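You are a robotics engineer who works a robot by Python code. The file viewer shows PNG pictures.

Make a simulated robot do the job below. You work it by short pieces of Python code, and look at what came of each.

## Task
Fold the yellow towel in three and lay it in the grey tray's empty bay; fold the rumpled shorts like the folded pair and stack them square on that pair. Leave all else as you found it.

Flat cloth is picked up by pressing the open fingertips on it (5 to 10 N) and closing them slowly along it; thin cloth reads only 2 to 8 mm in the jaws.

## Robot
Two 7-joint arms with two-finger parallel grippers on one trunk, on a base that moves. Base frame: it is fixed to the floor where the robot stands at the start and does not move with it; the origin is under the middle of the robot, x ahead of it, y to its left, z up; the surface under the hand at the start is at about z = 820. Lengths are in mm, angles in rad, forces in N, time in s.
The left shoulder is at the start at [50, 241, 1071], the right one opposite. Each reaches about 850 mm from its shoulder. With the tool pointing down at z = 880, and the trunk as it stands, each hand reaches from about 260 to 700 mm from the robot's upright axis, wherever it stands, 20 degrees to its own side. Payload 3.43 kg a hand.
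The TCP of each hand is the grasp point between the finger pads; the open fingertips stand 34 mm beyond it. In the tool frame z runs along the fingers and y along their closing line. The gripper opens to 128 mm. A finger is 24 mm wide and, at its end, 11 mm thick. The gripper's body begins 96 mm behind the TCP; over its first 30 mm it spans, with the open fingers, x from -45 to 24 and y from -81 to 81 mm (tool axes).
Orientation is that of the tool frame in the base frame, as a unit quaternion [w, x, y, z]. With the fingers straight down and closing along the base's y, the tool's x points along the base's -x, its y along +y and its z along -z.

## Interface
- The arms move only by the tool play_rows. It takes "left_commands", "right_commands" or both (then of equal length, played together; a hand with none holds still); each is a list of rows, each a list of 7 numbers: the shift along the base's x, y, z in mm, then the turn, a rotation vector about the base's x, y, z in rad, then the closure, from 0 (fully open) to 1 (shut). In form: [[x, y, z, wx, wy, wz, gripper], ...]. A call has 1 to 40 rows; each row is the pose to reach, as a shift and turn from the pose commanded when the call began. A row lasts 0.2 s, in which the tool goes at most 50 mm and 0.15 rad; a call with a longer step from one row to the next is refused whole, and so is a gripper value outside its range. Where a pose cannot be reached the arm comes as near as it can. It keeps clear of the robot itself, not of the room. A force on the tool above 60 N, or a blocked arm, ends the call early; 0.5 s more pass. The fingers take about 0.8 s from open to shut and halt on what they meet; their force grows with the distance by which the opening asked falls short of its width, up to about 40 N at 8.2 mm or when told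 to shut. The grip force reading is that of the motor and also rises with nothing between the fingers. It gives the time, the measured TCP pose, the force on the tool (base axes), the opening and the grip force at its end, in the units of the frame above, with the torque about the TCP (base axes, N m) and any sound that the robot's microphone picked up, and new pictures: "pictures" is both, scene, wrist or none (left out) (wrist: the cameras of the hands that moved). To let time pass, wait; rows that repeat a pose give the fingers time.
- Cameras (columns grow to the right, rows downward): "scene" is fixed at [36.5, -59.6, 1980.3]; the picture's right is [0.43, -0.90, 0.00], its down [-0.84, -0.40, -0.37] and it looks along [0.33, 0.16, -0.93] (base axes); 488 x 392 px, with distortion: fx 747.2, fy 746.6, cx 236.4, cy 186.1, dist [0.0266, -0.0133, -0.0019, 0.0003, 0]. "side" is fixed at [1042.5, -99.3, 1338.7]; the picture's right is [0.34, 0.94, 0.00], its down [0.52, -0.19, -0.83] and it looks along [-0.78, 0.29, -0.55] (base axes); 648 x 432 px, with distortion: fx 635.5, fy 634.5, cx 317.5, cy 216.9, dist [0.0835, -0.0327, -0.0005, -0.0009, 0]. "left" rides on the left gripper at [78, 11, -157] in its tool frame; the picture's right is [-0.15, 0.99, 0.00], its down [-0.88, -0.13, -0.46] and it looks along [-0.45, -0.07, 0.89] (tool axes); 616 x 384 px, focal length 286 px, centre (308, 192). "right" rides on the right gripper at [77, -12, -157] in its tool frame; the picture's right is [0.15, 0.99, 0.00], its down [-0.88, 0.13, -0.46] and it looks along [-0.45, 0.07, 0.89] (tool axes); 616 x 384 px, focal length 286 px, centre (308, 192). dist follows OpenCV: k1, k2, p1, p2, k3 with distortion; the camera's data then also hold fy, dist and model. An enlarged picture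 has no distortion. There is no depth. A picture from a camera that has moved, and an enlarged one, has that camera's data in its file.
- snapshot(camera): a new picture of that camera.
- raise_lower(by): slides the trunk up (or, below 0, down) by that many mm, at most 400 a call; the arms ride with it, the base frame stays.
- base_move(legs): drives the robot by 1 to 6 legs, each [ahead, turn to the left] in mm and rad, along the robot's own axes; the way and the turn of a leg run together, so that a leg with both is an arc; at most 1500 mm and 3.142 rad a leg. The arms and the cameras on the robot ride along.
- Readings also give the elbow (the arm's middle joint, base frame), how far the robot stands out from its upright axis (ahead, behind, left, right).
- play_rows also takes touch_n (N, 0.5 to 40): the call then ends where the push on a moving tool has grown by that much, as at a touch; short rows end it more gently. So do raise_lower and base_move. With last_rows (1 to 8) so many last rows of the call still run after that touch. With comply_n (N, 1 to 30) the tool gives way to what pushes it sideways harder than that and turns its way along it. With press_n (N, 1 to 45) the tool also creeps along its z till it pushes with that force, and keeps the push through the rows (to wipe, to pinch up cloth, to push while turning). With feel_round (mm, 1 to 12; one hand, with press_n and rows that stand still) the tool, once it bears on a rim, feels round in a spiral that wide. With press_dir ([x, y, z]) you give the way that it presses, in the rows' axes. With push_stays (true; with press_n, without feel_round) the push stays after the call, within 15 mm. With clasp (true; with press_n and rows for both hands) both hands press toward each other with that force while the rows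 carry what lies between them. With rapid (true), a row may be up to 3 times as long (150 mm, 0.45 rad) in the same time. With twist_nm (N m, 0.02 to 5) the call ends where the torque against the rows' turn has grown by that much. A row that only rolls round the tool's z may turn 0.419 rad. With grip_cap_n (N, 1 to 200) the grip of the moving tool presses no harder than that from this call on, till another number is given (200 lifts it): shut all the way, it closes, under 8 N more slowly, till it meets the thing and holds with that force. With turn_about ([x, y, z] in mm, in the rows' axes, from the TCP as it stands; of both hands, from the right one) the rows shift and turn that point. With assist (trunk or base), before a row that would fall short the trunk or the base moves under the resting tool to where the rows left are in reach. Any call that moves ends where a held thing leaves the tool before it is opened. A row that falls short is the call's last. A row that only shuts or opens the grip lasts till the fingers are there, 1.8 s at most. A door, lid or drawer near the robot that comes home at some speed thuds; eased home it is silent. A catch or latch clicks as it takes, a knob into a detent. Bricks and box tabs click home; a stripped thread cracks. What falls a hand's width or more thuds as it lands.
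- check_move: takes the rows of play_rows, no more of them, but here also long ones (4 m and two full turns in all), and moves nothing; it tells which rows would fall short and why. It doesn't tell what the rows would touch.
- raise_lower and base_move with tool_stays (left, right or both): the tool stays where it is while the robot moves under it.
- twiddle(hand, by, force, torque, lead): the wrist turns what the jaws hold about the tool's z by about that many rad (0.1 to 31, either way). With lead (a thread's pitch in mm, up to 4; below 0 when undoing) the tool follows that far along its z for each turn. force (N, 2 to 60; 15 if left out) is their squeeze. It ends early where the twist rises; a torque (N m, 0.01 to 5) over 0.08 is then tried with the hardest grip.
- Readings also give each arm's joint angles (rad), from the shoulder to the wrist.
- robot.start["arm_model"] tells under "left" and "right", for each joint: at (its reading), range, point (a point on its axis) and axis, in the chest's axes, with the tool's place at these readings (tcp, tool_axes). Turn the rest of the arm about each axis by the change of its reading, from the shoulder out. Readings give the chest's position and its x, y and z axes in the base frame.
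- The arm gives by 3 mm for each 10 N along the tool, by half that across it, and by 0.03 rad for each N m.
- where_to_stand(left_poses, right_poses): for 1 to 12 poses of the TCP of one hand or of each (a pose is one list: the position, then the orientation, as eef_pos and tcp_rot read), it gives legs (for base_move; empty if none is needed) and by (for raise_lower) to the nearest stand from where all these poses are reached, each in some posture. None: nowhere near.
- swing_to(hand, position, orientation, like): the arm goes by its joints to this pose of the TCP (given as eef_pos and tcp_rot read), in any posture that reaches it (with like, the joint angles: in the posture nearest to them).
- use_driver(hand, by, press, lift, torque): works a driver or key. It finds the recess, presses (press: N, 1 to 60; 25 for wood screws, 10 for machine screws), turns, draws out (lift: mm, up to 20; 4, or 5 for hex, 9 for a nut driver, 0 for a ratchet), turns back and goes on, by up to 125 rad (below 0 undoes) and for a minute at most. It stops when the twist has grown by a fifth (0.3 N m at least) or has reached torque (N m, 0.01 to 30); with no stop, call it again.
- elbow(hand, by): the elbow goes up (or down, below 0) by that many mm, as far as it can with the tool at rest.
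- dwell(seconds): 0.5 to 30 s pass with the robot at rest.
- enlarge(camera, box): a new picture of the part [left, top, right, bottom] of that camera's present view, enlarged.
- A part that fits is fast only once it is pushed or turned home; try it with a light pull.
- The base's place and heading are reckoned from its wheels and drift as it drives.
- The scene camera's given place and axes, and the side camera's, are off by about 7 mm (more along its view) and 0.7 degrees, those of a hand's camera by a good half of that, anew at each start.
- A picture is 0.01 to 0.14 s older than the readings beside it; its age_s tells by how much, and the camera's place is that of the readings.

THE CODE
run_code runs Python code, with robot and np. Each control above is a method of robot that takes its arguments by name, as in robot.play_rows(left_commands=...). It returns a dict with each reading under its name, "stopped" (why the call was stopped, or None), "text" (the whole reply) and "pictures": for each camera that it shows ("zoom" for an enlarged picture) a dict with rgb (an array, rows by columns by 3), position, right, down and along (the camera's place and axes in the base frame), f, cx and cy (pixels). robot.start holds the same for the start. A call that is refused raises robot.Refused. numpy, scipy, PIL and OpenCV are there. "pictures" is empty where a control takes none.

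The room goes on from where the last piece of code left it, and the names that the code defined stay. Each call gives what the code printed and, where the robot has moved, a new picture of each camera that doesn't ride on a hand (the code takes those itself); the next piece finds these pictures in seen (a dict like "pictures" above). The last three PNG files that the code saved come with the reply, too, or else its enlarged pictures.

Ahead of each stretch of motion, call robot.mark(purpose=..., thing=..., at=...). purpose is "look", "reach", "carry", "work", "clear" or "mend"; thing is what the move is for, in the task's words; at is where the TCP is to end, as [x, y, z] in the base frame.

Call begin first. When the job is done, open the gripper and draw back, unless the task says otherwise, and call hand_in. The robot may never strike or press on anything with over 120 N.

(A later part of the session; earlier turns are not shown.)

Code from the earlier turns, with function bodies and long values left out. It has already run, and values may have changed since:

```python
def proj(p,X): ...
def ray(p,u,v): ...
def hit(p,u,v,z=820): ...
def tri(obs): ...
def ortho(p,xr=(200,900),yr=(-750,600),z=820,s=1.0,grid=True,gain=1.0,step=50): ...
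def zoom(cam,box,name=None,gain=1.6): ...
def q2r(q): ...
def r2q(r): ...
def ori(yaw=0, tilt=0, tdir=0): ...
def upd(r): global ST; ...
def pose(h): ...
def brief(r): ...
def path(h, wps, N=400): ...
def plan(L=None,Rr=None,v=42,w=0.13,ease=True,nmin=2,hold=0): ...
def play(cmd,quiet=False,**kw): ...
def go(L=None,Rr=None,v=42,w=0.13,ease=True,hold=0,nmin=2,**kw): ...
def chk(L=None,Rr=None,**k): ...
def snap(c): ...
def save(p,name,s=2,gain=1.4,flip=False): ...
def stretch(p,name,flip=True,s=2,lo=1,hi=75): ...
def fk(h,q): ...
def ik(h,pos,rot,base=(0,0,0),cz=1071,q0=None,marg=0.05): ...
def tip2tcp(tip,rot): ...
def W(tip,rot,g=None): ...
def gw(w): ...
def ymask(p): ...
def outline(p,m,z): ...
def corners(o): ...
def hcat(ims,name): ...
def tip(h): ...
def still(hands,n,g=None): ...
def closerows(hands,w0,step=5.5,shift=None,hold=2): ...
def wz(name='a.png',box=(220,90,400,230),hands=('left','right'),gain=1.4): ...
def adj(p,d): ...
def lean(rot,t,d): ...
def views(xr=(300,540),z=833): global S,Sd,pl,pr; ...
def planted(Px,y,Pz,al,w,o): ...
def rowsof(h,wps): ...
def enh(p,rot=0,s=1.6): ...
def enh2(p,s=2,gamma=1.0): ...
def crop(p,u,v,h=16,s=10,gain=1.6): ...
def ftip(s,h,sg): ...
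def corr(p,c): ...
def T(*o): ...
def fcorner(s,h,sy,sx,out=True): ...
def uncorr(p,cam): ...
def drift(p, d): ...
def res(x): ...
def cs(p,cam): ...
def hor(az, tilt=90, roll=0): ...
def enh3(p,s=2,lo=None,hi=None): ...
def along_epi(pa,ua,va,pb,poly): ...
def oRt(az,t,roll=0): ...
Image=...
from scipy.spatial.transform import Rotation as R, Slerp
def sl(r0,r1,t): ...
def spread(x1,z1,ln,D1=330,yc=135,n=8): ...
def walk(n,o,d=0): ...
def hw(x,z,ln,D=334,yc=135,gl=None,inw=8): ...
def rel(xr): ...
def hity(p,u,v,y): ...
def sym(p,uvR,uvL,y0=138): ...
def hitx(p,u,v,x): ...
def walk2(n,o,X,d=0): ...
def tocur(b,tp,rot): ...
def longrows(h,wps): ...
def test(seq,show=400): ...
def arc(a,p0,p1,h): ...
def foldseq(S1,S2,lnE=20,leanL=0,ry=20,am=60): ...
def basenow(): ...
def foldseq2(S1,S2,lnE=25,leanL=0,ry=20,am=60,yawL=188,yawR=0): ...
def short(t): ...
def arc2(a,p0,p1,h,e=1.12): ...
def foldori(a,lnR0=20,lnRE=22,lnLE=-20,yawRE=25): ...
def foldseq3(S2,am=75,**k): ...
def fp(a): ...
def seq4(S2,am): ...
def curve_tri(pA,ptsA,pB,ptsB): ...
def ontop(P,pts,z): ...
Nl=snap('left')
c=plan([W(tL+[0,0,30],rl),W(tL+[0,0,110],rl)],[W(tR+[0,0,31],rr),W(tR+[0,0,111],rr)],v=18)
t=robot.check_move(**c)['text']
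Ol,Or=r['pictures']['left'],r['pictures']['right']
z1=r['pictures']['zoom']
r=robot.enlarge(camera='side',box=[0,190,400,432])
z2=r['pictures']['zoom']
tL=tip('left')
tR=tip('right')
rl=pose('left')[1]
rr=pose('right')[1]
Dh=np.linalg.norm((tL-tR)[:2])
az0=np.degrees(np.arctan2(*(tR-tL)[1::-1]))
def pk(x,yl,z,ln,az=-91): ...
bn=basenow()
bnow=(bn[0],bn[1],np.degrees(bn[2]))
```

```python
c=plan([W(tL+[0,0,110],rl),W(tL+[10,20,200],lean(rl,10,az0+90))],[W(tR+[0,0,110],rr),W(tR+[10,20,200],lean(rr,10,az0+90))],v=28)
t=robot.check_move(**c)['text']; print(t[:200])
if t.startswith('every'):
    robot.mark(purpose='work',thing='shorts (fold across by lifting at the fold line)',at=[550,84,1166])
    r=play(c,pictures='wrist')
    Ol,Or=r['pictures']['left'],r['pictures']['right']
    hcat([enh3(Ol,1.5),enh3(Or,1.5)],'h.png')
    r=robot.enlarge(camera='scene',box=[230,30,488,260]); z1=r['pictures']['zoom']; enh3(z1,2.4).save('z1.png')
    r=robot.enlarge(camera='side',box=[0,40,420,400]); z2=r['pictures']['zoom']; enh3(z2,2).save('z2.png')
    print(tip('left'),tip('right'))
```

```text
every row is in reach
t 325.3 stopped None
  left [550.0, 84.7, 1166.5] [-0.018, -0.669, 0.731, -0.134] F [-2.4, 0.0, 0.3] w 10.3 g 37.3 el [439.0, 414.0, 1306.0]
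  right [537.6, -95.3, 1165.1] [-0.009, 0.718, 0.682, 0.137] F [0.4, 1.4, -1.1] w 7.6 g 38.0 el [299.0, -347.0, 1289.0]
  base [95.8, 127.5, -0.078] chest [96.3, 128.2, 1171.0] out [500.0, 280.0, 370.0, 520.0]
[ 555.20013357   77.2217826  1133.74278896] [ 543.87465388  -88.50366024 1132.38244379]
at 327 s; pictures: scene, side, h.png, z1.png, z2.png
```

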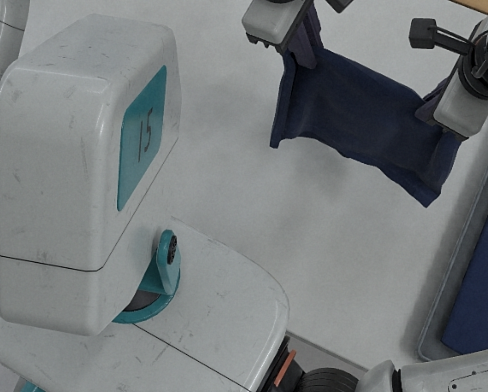

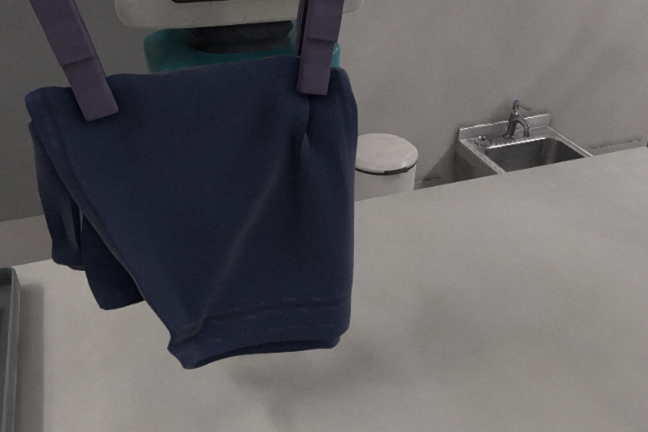

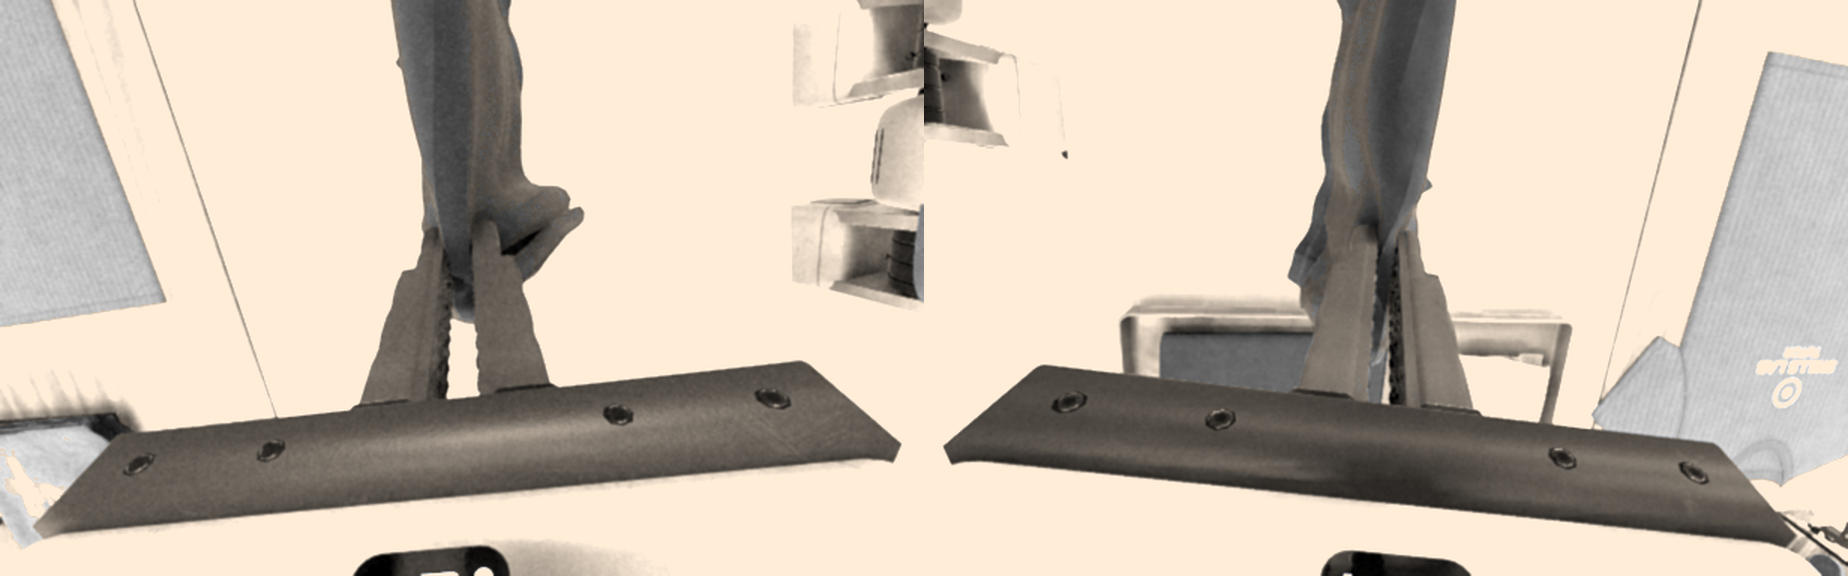

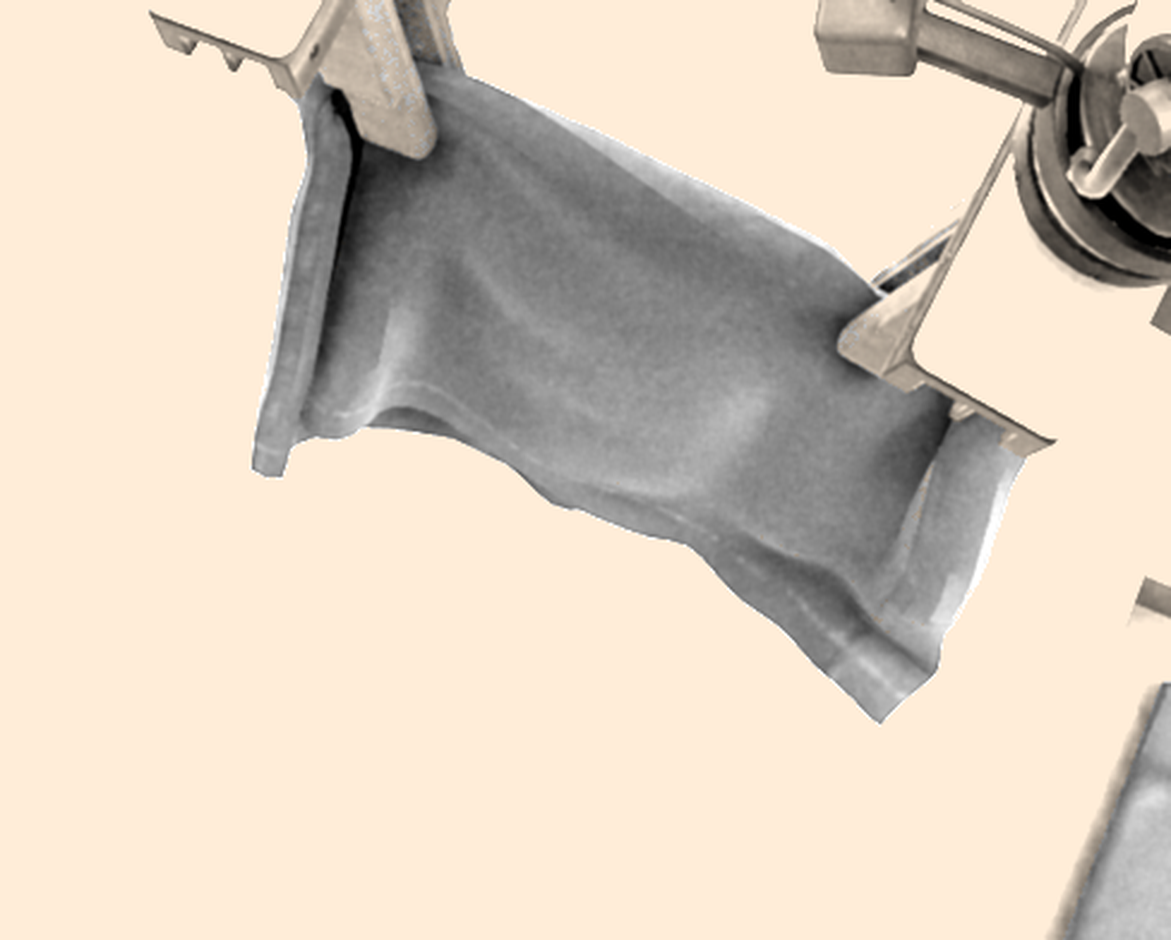

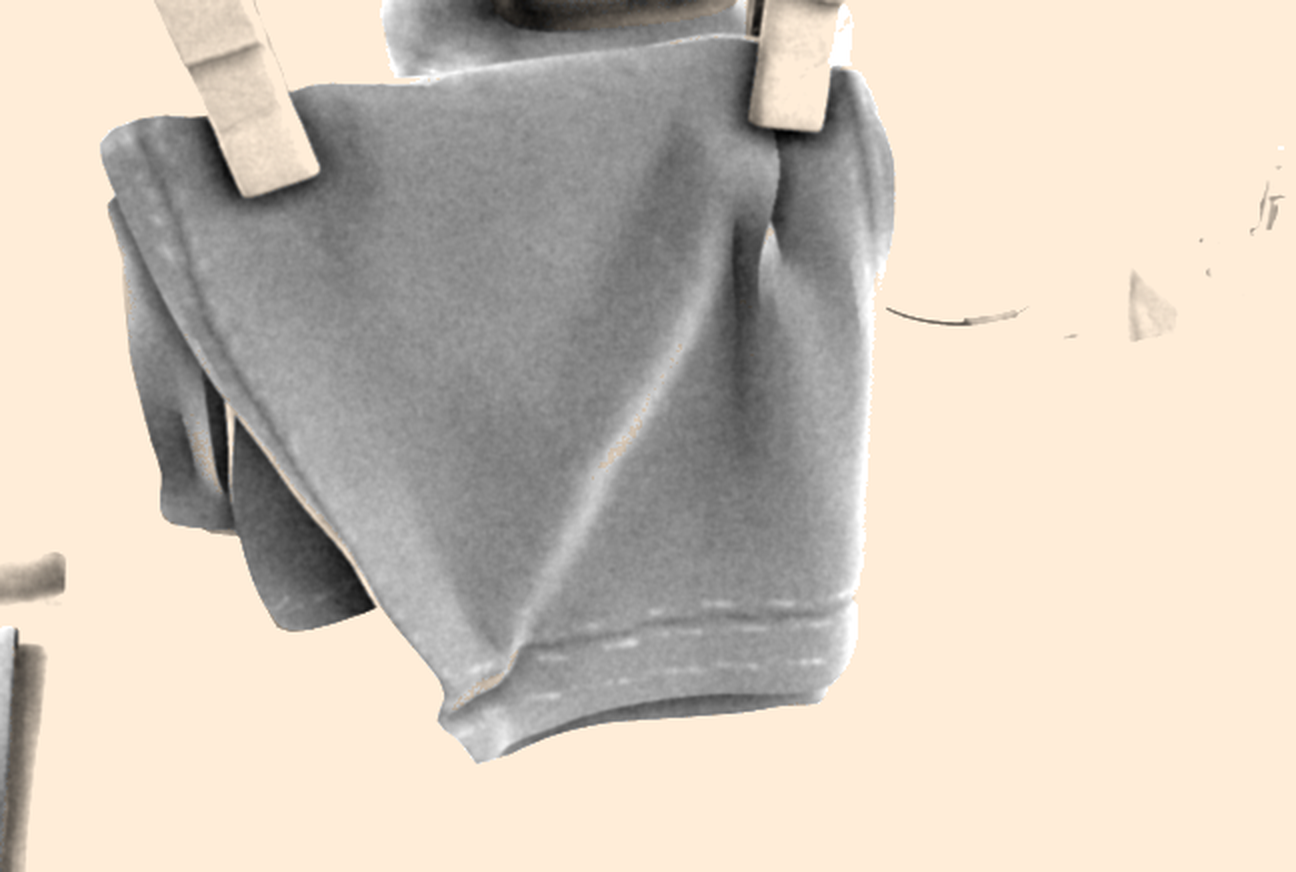

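```python
Z1=cs(z1,'scene'); Z2=cs(z2,'side')
print('inner hem (bottom leg)',tri([(Z1,265/2.4,472/2.4),(Ol,582/1.5,213/1.5)]))
print('inner hem (top leg)',tri([(Z1,310/2.4,425/2.4),(Ol,565/1.5,192/1.5)]))
print('outer hem (top leg)',tri([(Z1,880/2.4,722/2.4),(Or,(1289-924)/1.5,276/1.5)]),tri([(Z1,880/2.4,722/2.4),(Z2,165/2,518/2)]))
def hitx2(p,u,v,x): return hitx(p,u,v,x).round()
for n,uv in dict(bandR=(478,763),bandRb=(440,718),bandMid=(660,720),bandL=(825,700),edgeL=(857,600),edgeL2=(895,170),foldR=(103,140),foldL=(850,68),foldMid=(560,60),hemB=(290,630)).items(): print(n,hitx2(Z2,uv[0]/2,uv[1]/2,556 if 'hem' not in n else 545))
print(proj(Z2,tip('left'))*2,proj(Z2,tip('right'))*2)
# model corners seen from two places
print('near-left corner',tri([(Or,(1161-924)/1.5,335/1.5),(Nl,665/1.5,35/1.5)]))
SS=cs(snap('scene'),'scene'); print('scene corner',[hit(SS,441,343,z_).round() for z_ in (830,840)])
```

```text
inner hem (bottom leg) (array([489.70856539,  92.85143135, 967.95271313]), [1.3, 1.3])
inner hem (top leg) (array([ 500.05545638,   75.99566101, 1000.22714462]), [6.1, 6.1])
outer hem (top leg) (array([ 496.57341263, -145.76124461,  960.23739767]), [1.1, 1.1]) (array([ 490.84456173, -149.62937132,  973.25461925]), [5.9, 5.9])
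bandR [556. -56. 866.]
bandRb [556. -68. 896.]
bandMid [556.  23. 863.]
bandL [556. 100. 850.]
edgeL [556. 114. 905.]
edgeL2 [ 556.  124. 1107.]
foldR [ 556. -136. 1157.]
foldL [ 556.  105. 1148.]
foldMid [ 556.    4. 1164.]
hemB [ 545. -117.  948.]
[774.55826635 116.47761763] [278.95963052 176.05815579]
near-left corner (array([ 357.17160401, -249.70845603,  842.07867669]), [0.7, 0.7])
scene corner [array([ 353., -253.,  830.]), array([ 350., -251.,  840.])]
at 330 s; pictures: none, as the robot has not moved
```

```python
print(tri([(Z2,478/2,763/2),(Ol,398/1.5,62/1.5)]),tri([(Z2,478/2,763/2),(Or,(1431-924)/1.5,185/1.5)]),tri([(Ol,398/1.5,62/1.5),(Or,(1431-924)/1.5,185/1.5)]))
bb=tri([(Ol,398/1.5,62/1.5),(Or,(1431-924)/1.5,185/1.5)])[0]
def simlegs(b,legs):
    x,y,h=b
    for s,t_ in legs:
        for i in range(100): x+=s/100*np.cos(h+t_/200); y+=s/100*np.sin(h+t_/200); h+=t_/100
        print(round(x),round(y),round(np.degrees(h),1))
legs=[[-130,1.42],[-292,0],[28,-1.71]]
simlegs(basenow(),legs)
```

```text
(array([623.23959377, -62.91706481, 933.67279699]), [1.5, 1.5]) (array([625.4204355 , -61.99530399, 935.23095458]), [0.3, 0.3]) (array([621.45667019, -61.95621887, 943.35096144]), [1.3, 1.3])
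0 57 76.9
-67 -227 76.9
-45 -216 -21.1
at 330 s; pictures: none, as the robot has not moved
```

```python
robot.mark(purpose='carry',thing='folded shorts',at=[360,-295,885])
r=robot.base_move(legs=legs); upd(r); brief(r)
print(tip('left'),tip('right'))
Pl,Pr=snap('left'),snap('right')
hcat([enh3(Pl,1.5),enh3(Pr,1.5)],'h.png')
save(Pl,'l.png',s=2,gain=1.3); save(Pr,'r.png',s=2,gain=1.3)
```

```text
t 339.9 stopped None
  left [382.5, -383.1, 1165.9] [-0.036, -0.557, 0.819, -0.131] F [-1.7, 0.4, -0.8] w 6.8 g 35.3 el [371.0, -35.0, 1306.0]
  right [318.7, -551.5, 1164.6] [0.012, 0.81, 0.57, 0.137] F [-0.3, 1.3, -0.9] w 6.8 g 35.8 el [18.0, -724.0, 1288.0]
  base [-40.7, -210.0, -0.365] chest [-39.1, -209.8, 1171.0] out [500.0, 280.0, 370.0, 520.0]
[ 385.45842084 -391.76380581 1133.15574531] [ 326.71177702 -546.85043549 1131.8861959 ]
at 341 s; pictures: scene, side, h.png, l.png, r.png
```

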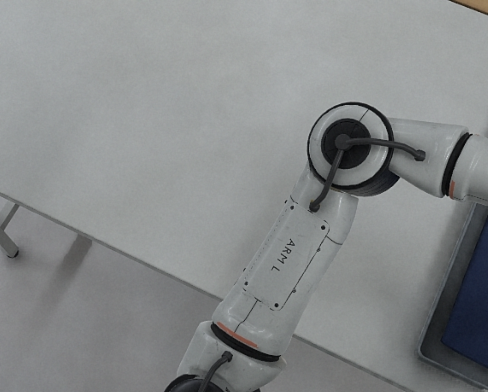

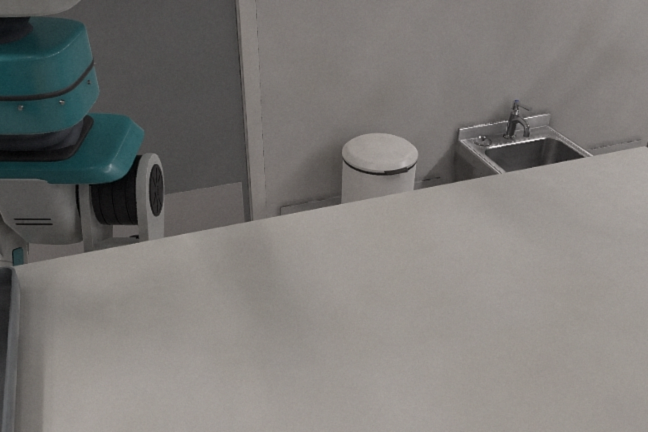

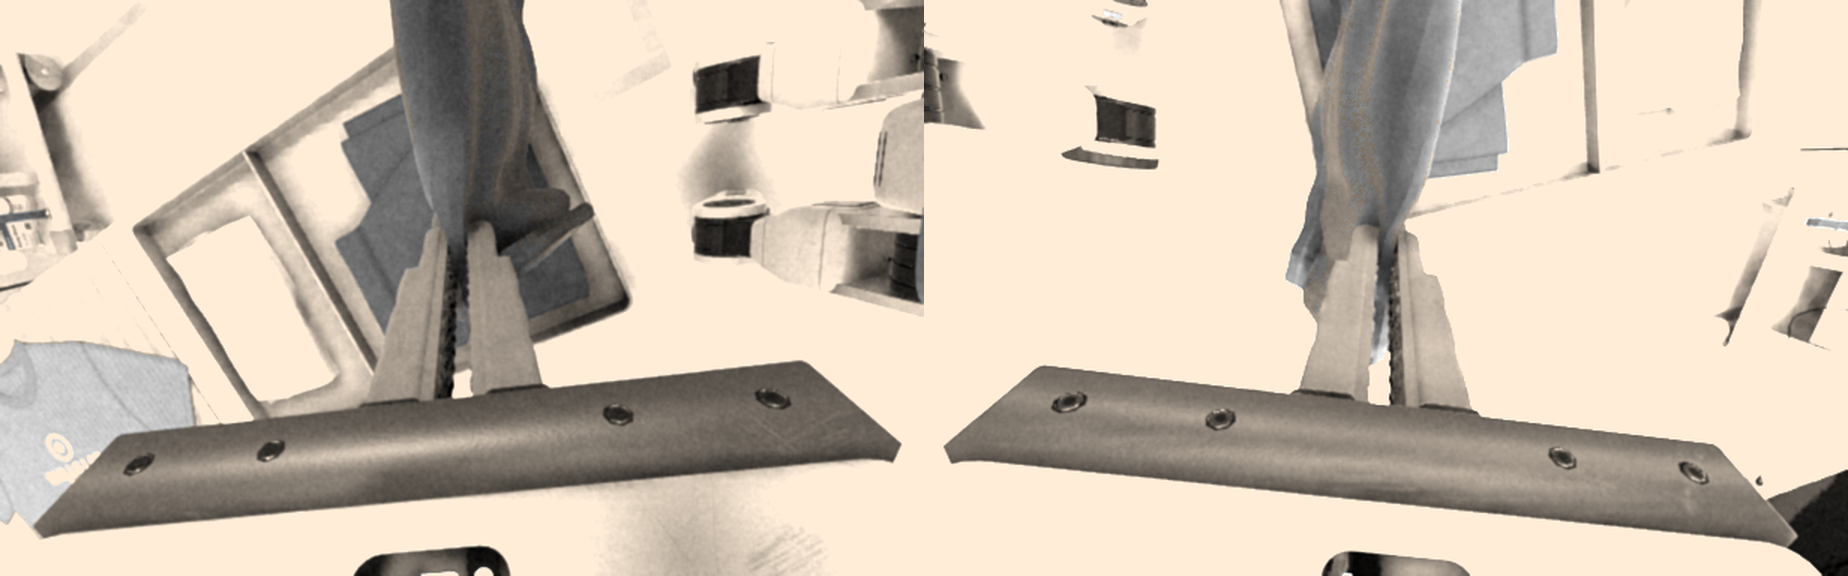

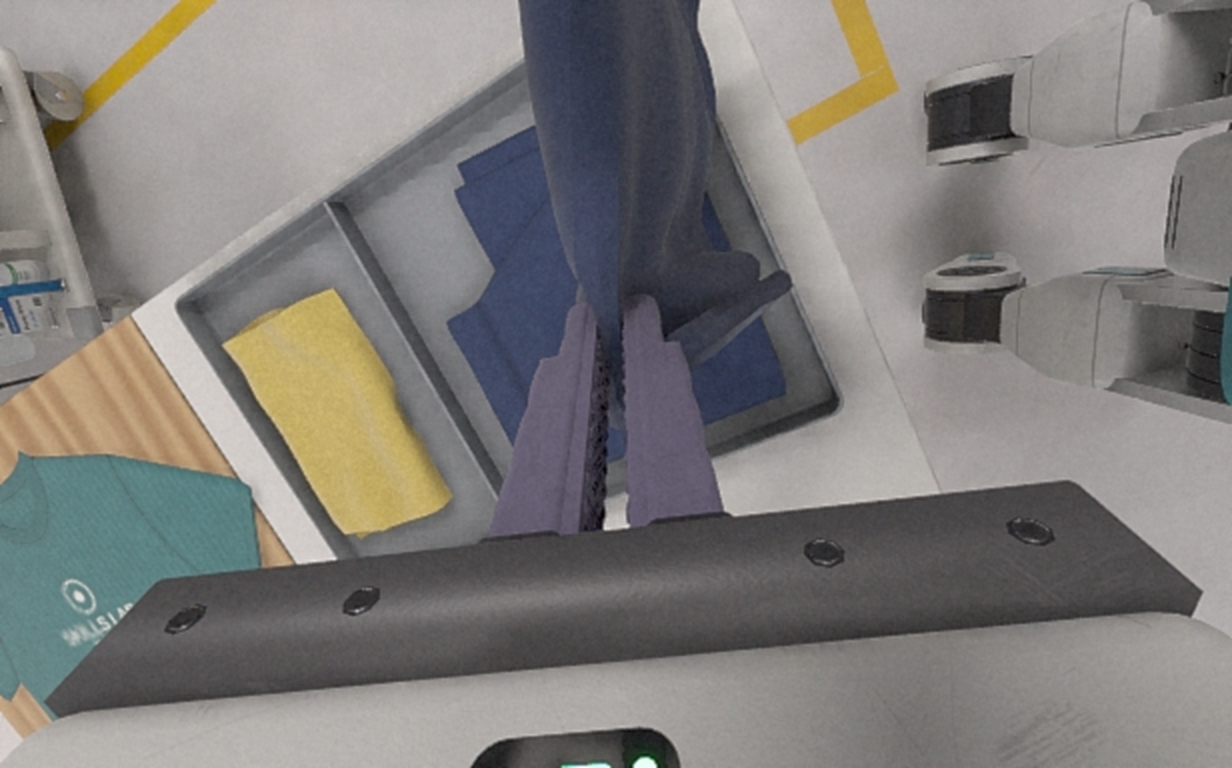

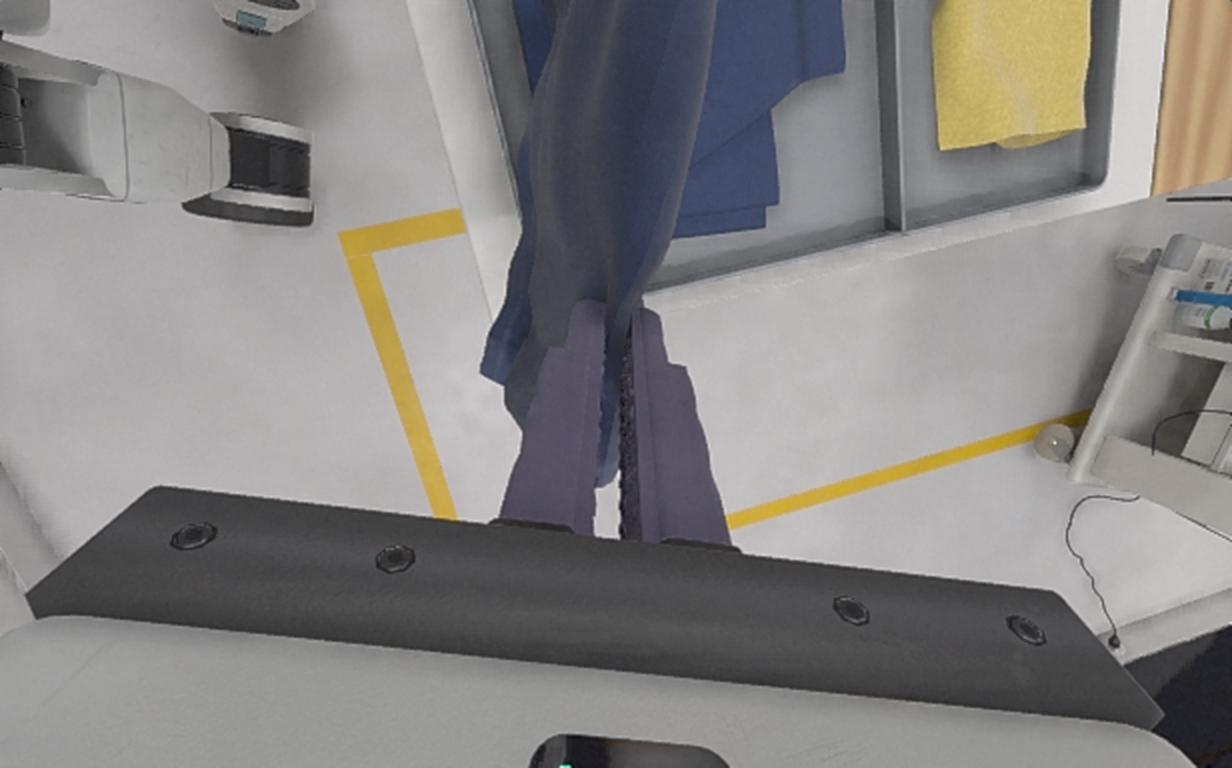

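```python
for n,a,b in [('band outer',(447,323),(845,71)),('band seam',(480,297),(802,82)),('leg1',(455,190),(779,204)),('leg2',(457,165),(765,227)),('notch',(496,271),(771,108)),('divider end',(333,202),(900,231)),('tray far corner',(178,300),(1100,190))]:
    print(n,tri([(Pl,a[0]/2,a[1]/2),(Pr,b[0]/2,b[1]/2)]))
for z_ in (835,842): print(z_,'near-left',hit(Pl,785/2,393/2,z_).round(),'left edge',hit(Pl,705/2,425/2,z_).round(),hit(Pl,615/2,459/2,z_).round(),'band edge',hit(Pl,513/2,443/2,z_).round(),hit(Pl,447/2,323/2,z_).round(),'near fold',hit(Pl,712/2,205/2,z_).round(),hit(Pr,513/2,2,z_).round(),hit(Pr,530/2,85/2,z_).round())
print('tray near-left rim',hit(Pl,840/2,405/2,847).round(), 'near rim',hit(Pl,725/2,140/2,847).round(),hit(Pr,470/2,5/2,847).round())
im=ortho(Pl,(280,950),(-640,-180),z=840,s=1.6,gain=1.3); (im if hasattr(im,'save') else Image.fromarray(im)).save('o1.png')
```

```text
band outer (array([ 604.80366578, -448.96456657,  849.25841376]), [2.1, 2.1])
band seam (array([ 551.7106241 , -452.26705638,  872.71467867]), [2.7, 2.7])
leg1 (array([ 529.53841701, -540.53145439,  856.27497402]), [2.1, 2.1])
leg2 (array([ 518.53962622, -557.81595723,  849.4474557 ]), [1.1, 1.1])
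notch (array([ 531.87463007, -465.28791687,  858.38054489]), [1.6, 1.6])
divider end (array([ 631.69056142, -586.03056826,  868.58670362]), [3.5, 3.5])
tray far corner (array([ 834.88424197, -594.82915323,  872.75863359]), [3.5, 3.5])
835 near-left [ 359. -253.  835.] left edge [ 435. -256.  835.] [ 528. -260.  835.] band edge [ 615. -317.  835.] [ 611. -449.  835.] near fold [ 345. -425.  835.] [ 351. -356.  835.] [ 349. -411.  835.]
842 near-left [ 359. -256.  842.] left edge [ 433. -258.  842.] [ 526. -262.  842.] band edge [ 611. -318.  842.] [ 607. -449.  842.] near fold [ 345. -424.  842.] [ 350. -358.  842.] [ 349. -412.  842.]
tray near-left rim [ 322. -229.  847.] near rim [ 315. -462.  847.] [ 319. -355.  847.]
at 341 s; pictures: o1.png
```

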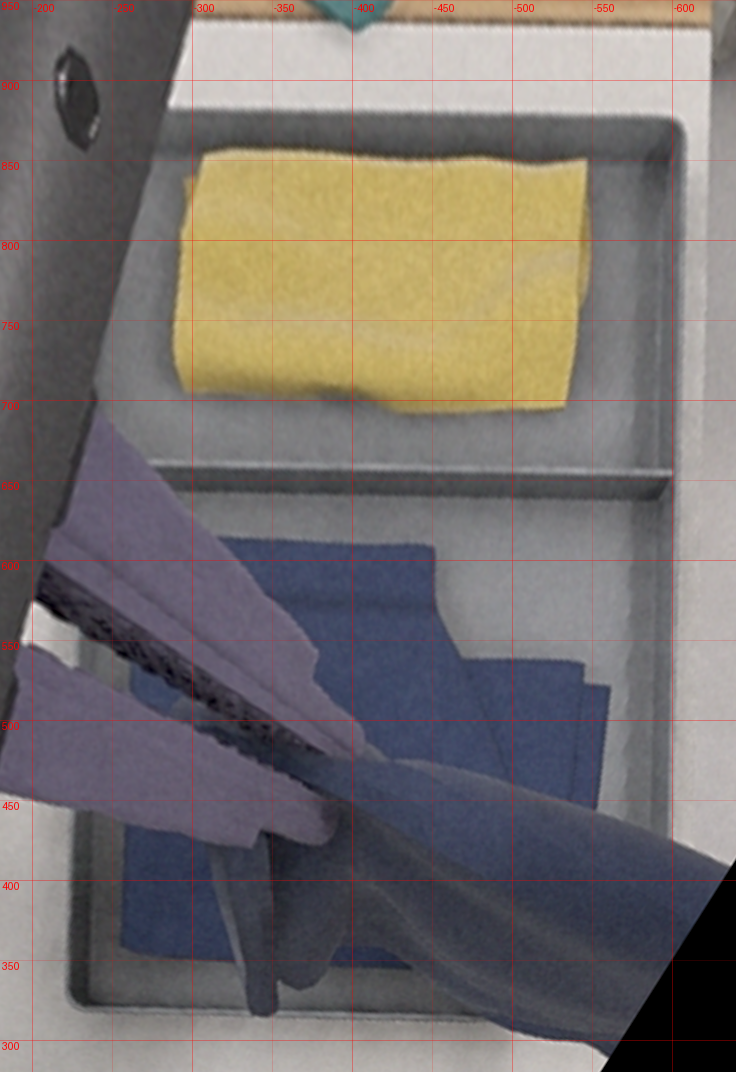

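```python
tL=tip('left'); tR=tip('right'); rl1=pose('left')[1]; rr1=pose('right')[1]
AZ=-92.3
def pk2(x,z,ln,dy=0): return pk(x,-298+dy-(x-377)*np.tan(np.radians(-AZ-90)),z,ln,az=AZ)
a,b=pk2(570,1105,42)
print(a[0],b[0])
am_=((tL+a[0])/2+[0,0,10],sl(rl1,a[1],.5)); bm_=((tR+b[0])/2+[0,0,10],sl(rr1,b[1],.5))
c=plan([W(*am_),W(*a)],[W(*bm_),W(*b)],v=30)
print(robot.check_move(**c)['text'][:300])
bn=basenow(); bnow=(bn[0],bn[1],np.degrees(bn[2]))
seq=[(bnow,am_,bm_),(bnow,a,b)]+[(bnow,)+pk2(x,z,ln) for x,z,ln in [(560,1040,46),(530,995,48),(480,950,52),(430,905,55),(377,868,58),(377,866,64)]]
print(short(test(seq,2000)))
```

```text
[ 570.         -305.75168075 1105.        ] [ 563.32484002 -471.94865377 1105.        ]
every row is in reach
OK
at 342 s; pictures: scene, side
```

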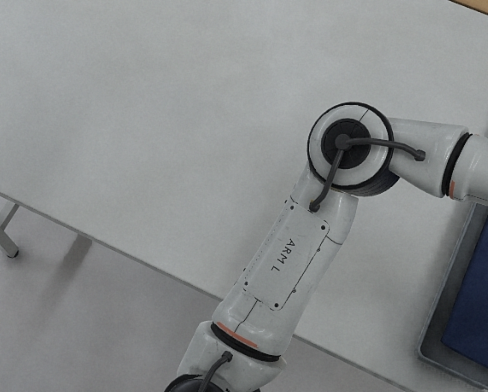

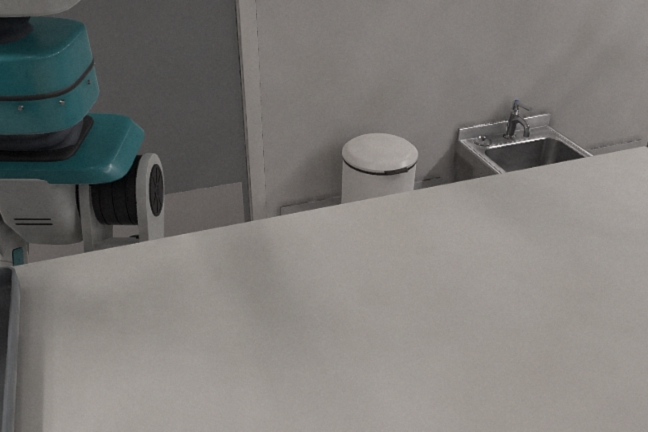

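```python
robot.mark(purpose='carry',thing='folded shorts',at=[350,-291,885])
r=play(c,pictures='wrist')
robot.dwell(seconds=0.6) if False else None
Ql,Qr=snap('left'),snap('right')
save(Ql,'l.png',s=2,gain=1.5); save(Qr,'r.png',s=2,gain=1.5)
print(tip('left'),tip('right'))
```

```text
t 344.9 stopped None
  left [548.5, -298.0, 1129.6] [0.175, -0.615, 0.698, -0.323] F [-0.8, 0.9, 0.1] w 6.8 g 35.0 el [379.0, 57.0, 1279.0]
  right [540.8, -477.9, 1129.1] [0.189, 0.646, 0.667, 0.32] F [1.8, 1.7, -1.3] w 6.8 g 35.0 el [127.0, -670.0, 1255.0]
  base [-40.7, -210.0, -0.365] chest [-39.0, -209.7, 1170.7] out [670.0, 280.0, 460.0, 430.0]
[ 570.30570841 -306.00930444 1104.7733586 ] [ 563.42186927 -471.6904963  1104.48916713]
at 346 s; pictures: scene, side, l.png, r.png
```

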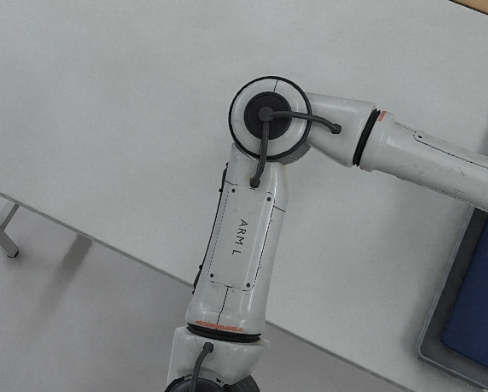

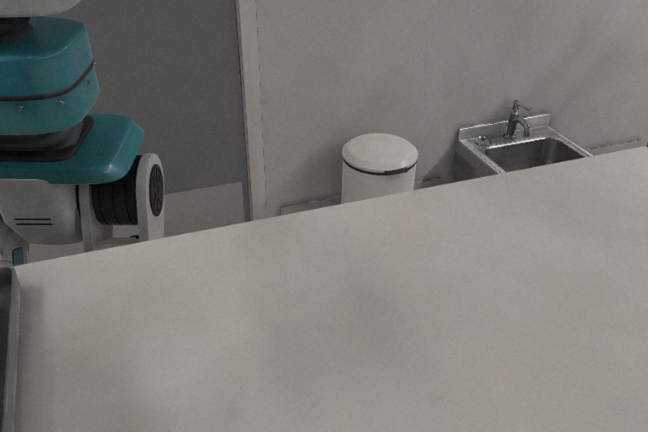

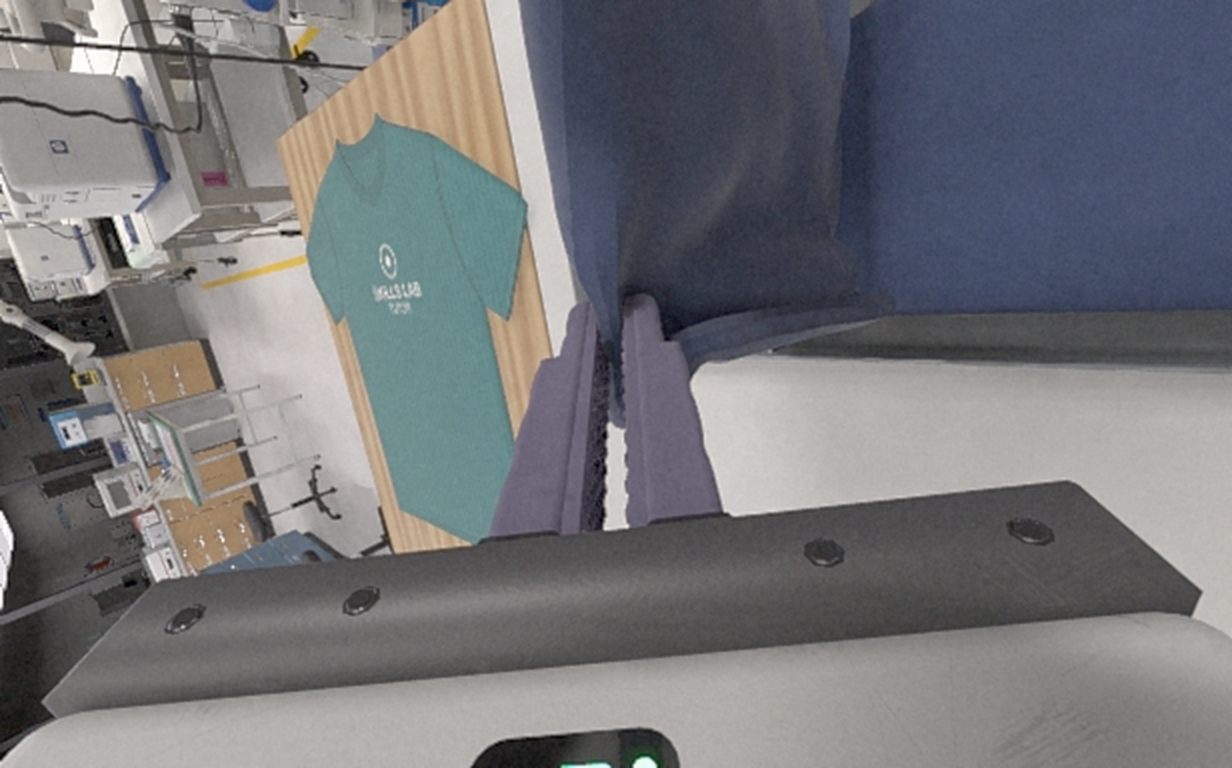

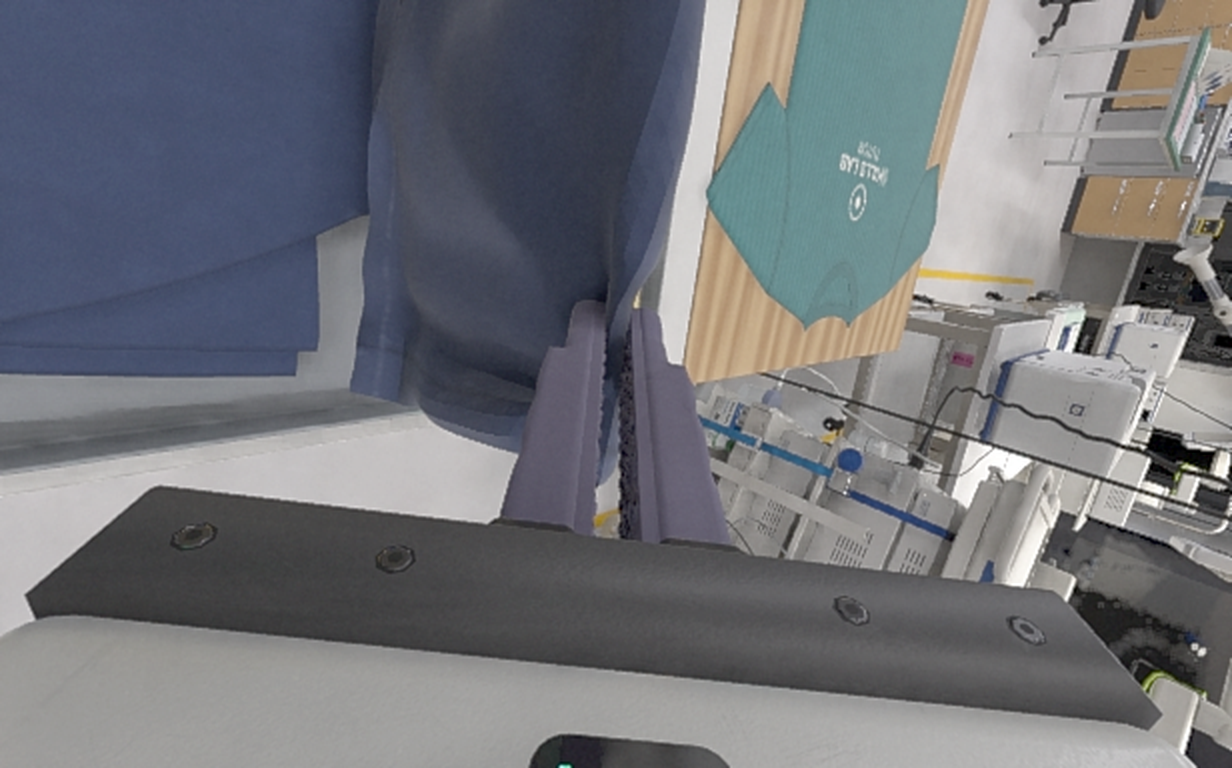

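```python
def onray(p,u,v,C,dist):
    d=ray(p,u,v); d=d[1] if isinstance(d,tuple) else d; d=d/np.linalg.norm(d); o=np.array(p['position']); w=o-C
    b=d@w; disc=b*b-(w@w-dist**2); return (o+d*(-b+np.sqrt(max(disc,0)))).round()
print('inner hem',onray(Ql,893/2,305/2,tip('left'),179),'top leg inner',onray(Ql,868/2,268/2,tip('left'),160))
print('outer hem',onray(Qr,352/2,391/2,tip('right'),185),onray(Qr,367/2,200/2,tip('right'),172))
print('model edge',hit(Ql,900/2,313/2,842).round(),hit(Ql,1230/2,305/2,842).round(),'legs',hit(Qr,318/2,351/2,838).round(),hit(Qr,296/2,375/2,832).round())
hcat([enh3(Ql,2).crop((500,0,1000,500)),enh3(Qr,2).crop((250,0,750,500))],'h.png')
```

```text
inner hem [ 535. -281.  931.] top leg inner [ 540. -303.  948.]
outer hem [ 531. -539.  935.] [ 540. -436.  938.]
model edge [ 561. -260.  842.] [ 409. -256.  842.] legs [ 544. -541.  838.] [ 531. -558.  832.]
at 346 s; pictures: h.png
```

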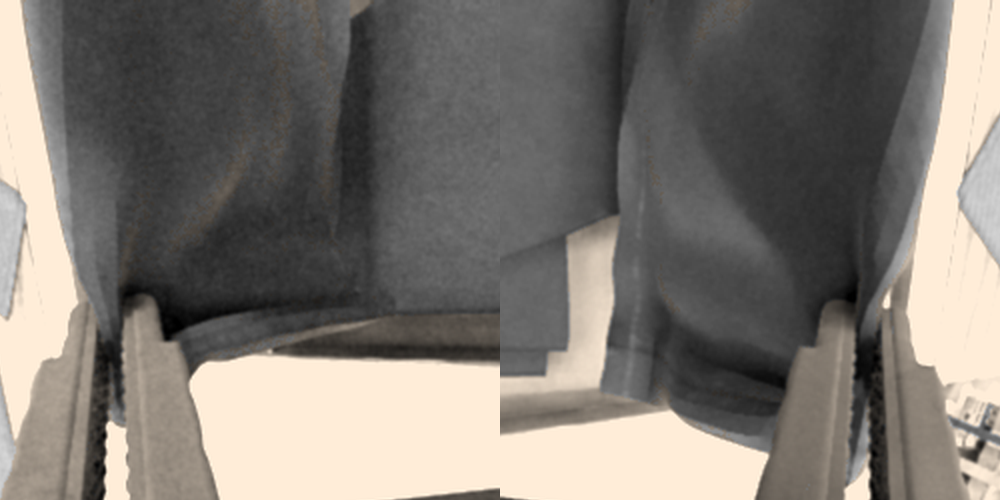

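```python
P1=[(577,1065,43),(578,1026,44),(555,1009,46),(505,994,49)]
P2=[(464,970,53),(431,944,56),(402,905,61),(385,879,64),(377,866,66)]
print(short(test([(bnow,)+pk2(*p) for p in P1+P2],2000)))
c=plan([W(*pk2(*p)[0]) for p in P1],[W(*pk2(*p)[1]) for p in P1],v=18)
t=robot.check_move(**c)['text']; print(len(c['left_commands']),t[:300])
if t.startswith('every'):
    robot.mark(purpose='carry',thing='folded shorts',at=[346,-291,880])
    r=play(c,pictures='wrist'); Ql,Qr=r['pictures']['left'],r['pictures']['right']
    save(Ql,'l.png',s=2,gain=1.7); save(Qr,'r.png',s=2,gain=1.7)
    r=robot.enlarge(camera='scene',box=[400,180,488,392]); save(r['pictures']['zoom'],'z1.png',s=2,gain=2)
```

```text
OK
11 every row is in reach
t 352.0 stopped None
  left [479.7, -294.8, 1015.9] [0.218, -0.598, 0.68, -0.364] F [-1.2, 2.5, 0.5] w 6.8 g 35.1 el [394.0, 40.0, 1236.0]
  right [472.7, -475.9, 1016.2] [0.228, 0.621, 0.659, 0.358] F [2.9, 2.2, 0.9] w 6.8 g 35.3 el [75.0, -721.0, 1199.0]
  base [-40.7, -210.0, -0.365] chest [-39.0, -209.6, 1170.7] out [610.0, 280.0, 450.0, 500.0]
at 352 s; pictures: scene, side, l.png, r.png, z1.png
```

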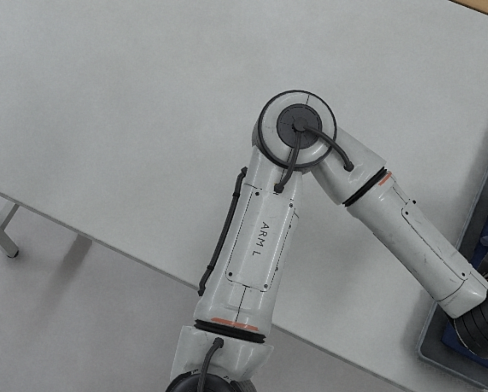

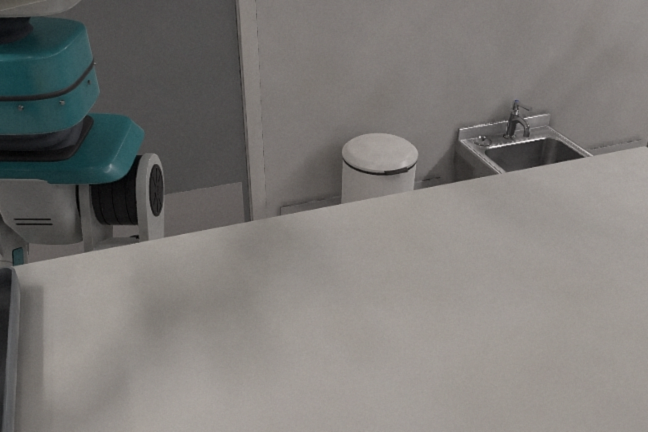

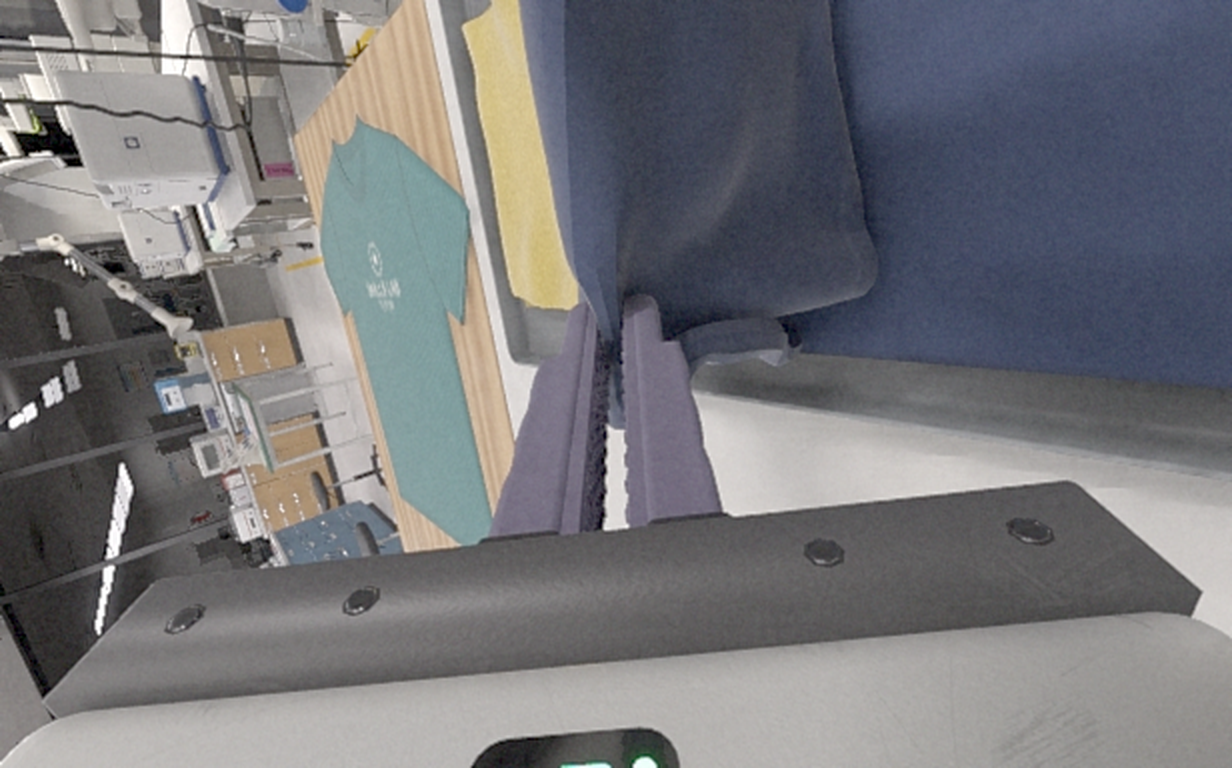

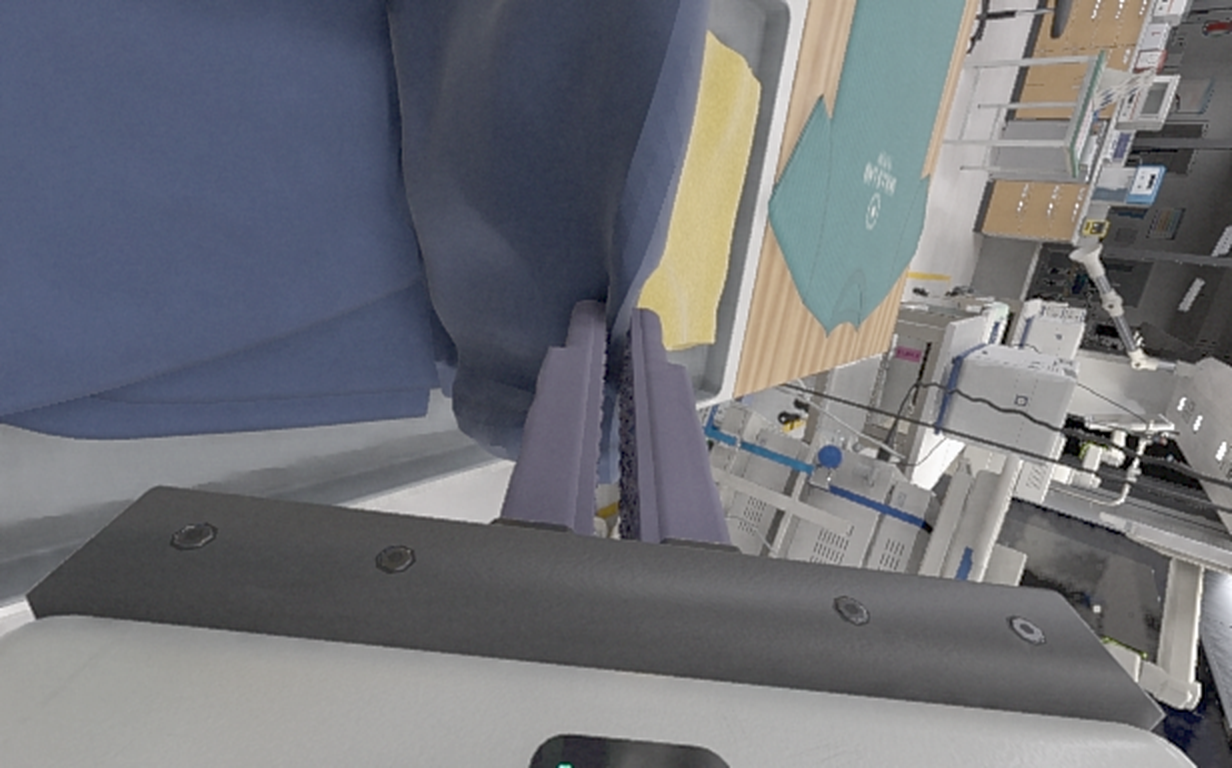

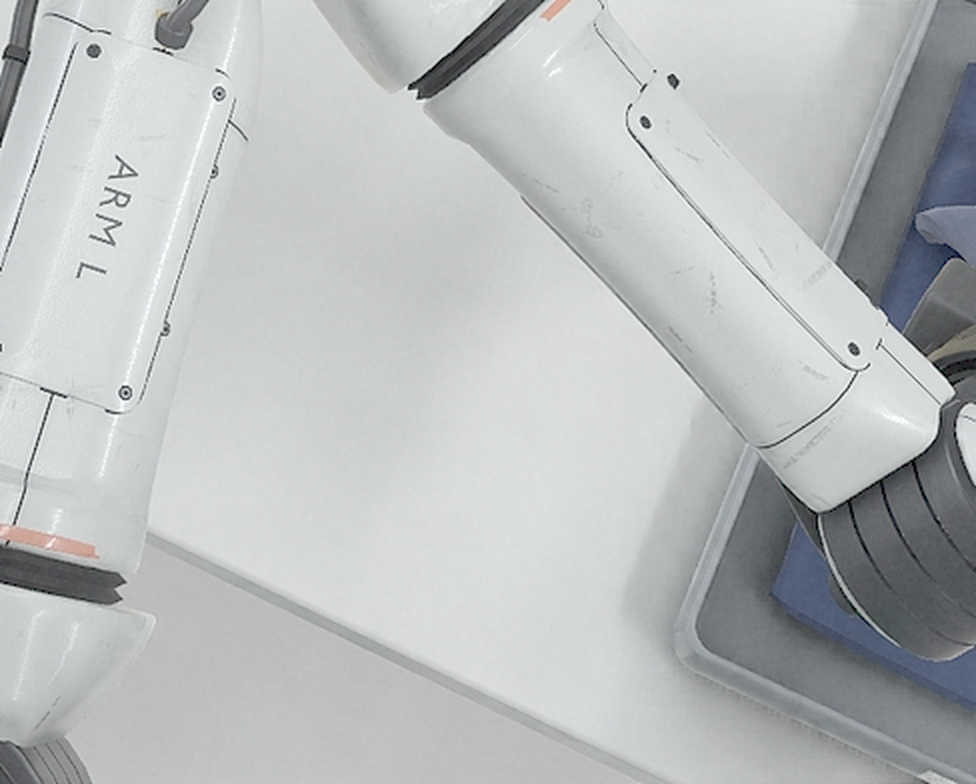

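```python
r=robot.enlarge(camera='left',box=[310,0,500,210]); a1=r['pictures']['zoom']
r=robot.enlarge(camera='right',box=[150,0,330,240]); a2=r['pictures']['zoom']
enh3(a1,2).save('a1.png'); enh3(a2,2).save('a2.png')
for uv in [(875,270),(850,150),(832,10)]: print('L',[hit(Ql,uv[0]/2,uv[1]/2,z_).round() for z_ in (845,865)])
print('other leg',[hit(Ql,800/2,335/2,z_).round() for z_ in (845,865)])
for uv in [(390,10),(405,200),(435,310),(455,360),(455,410)]: print('R',[hit(Qr,uv[0]/2,uv[1]/2,z_).round() for z_ in (845,865)])
print('model edge',hit(Ql,810/2,353/2,842).round(),hit(Ql,1230/2,387/2,842).round(),'legs',hit(Qr,438/2,388/2,838).round(),hit(Qr,426/2,415/2,832).round())
```

```text
L [array([ 485., -302.,  845.]), array([ 475., -304.,  865.])]
L [array([ 494., -359.,  845.]), array([ 483., -357.,  865.])]
L [array([ 498., -421.,  845.]), array([ 487., -414.,  865.])]
other leg [array([ 530., -269.,  845.]), array([ 516., -273.,  865.])]
R [array([ 496., -352.,  845.]), array([ 484., -357.,  865.])]
R [array([ 504., -433.,  845.]), array([ 492., -433.,  865.])]
R [array([ 523., -490.,  845.]), array([ 510., -486.,  865.])]
R [array([ 538., -521.,  845.]), array([ 524., -514.,  865.])]
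R [array([ 539., -552.,  845.]), array([ 525., -543.,  865.])]
model edge [ 527. -258.  842.] [ 364. -252.  842.] legs [ 532. -539.  838.] [ 528. -557.  832.]
at 352 s; pictures: a1.png, a2.png
```

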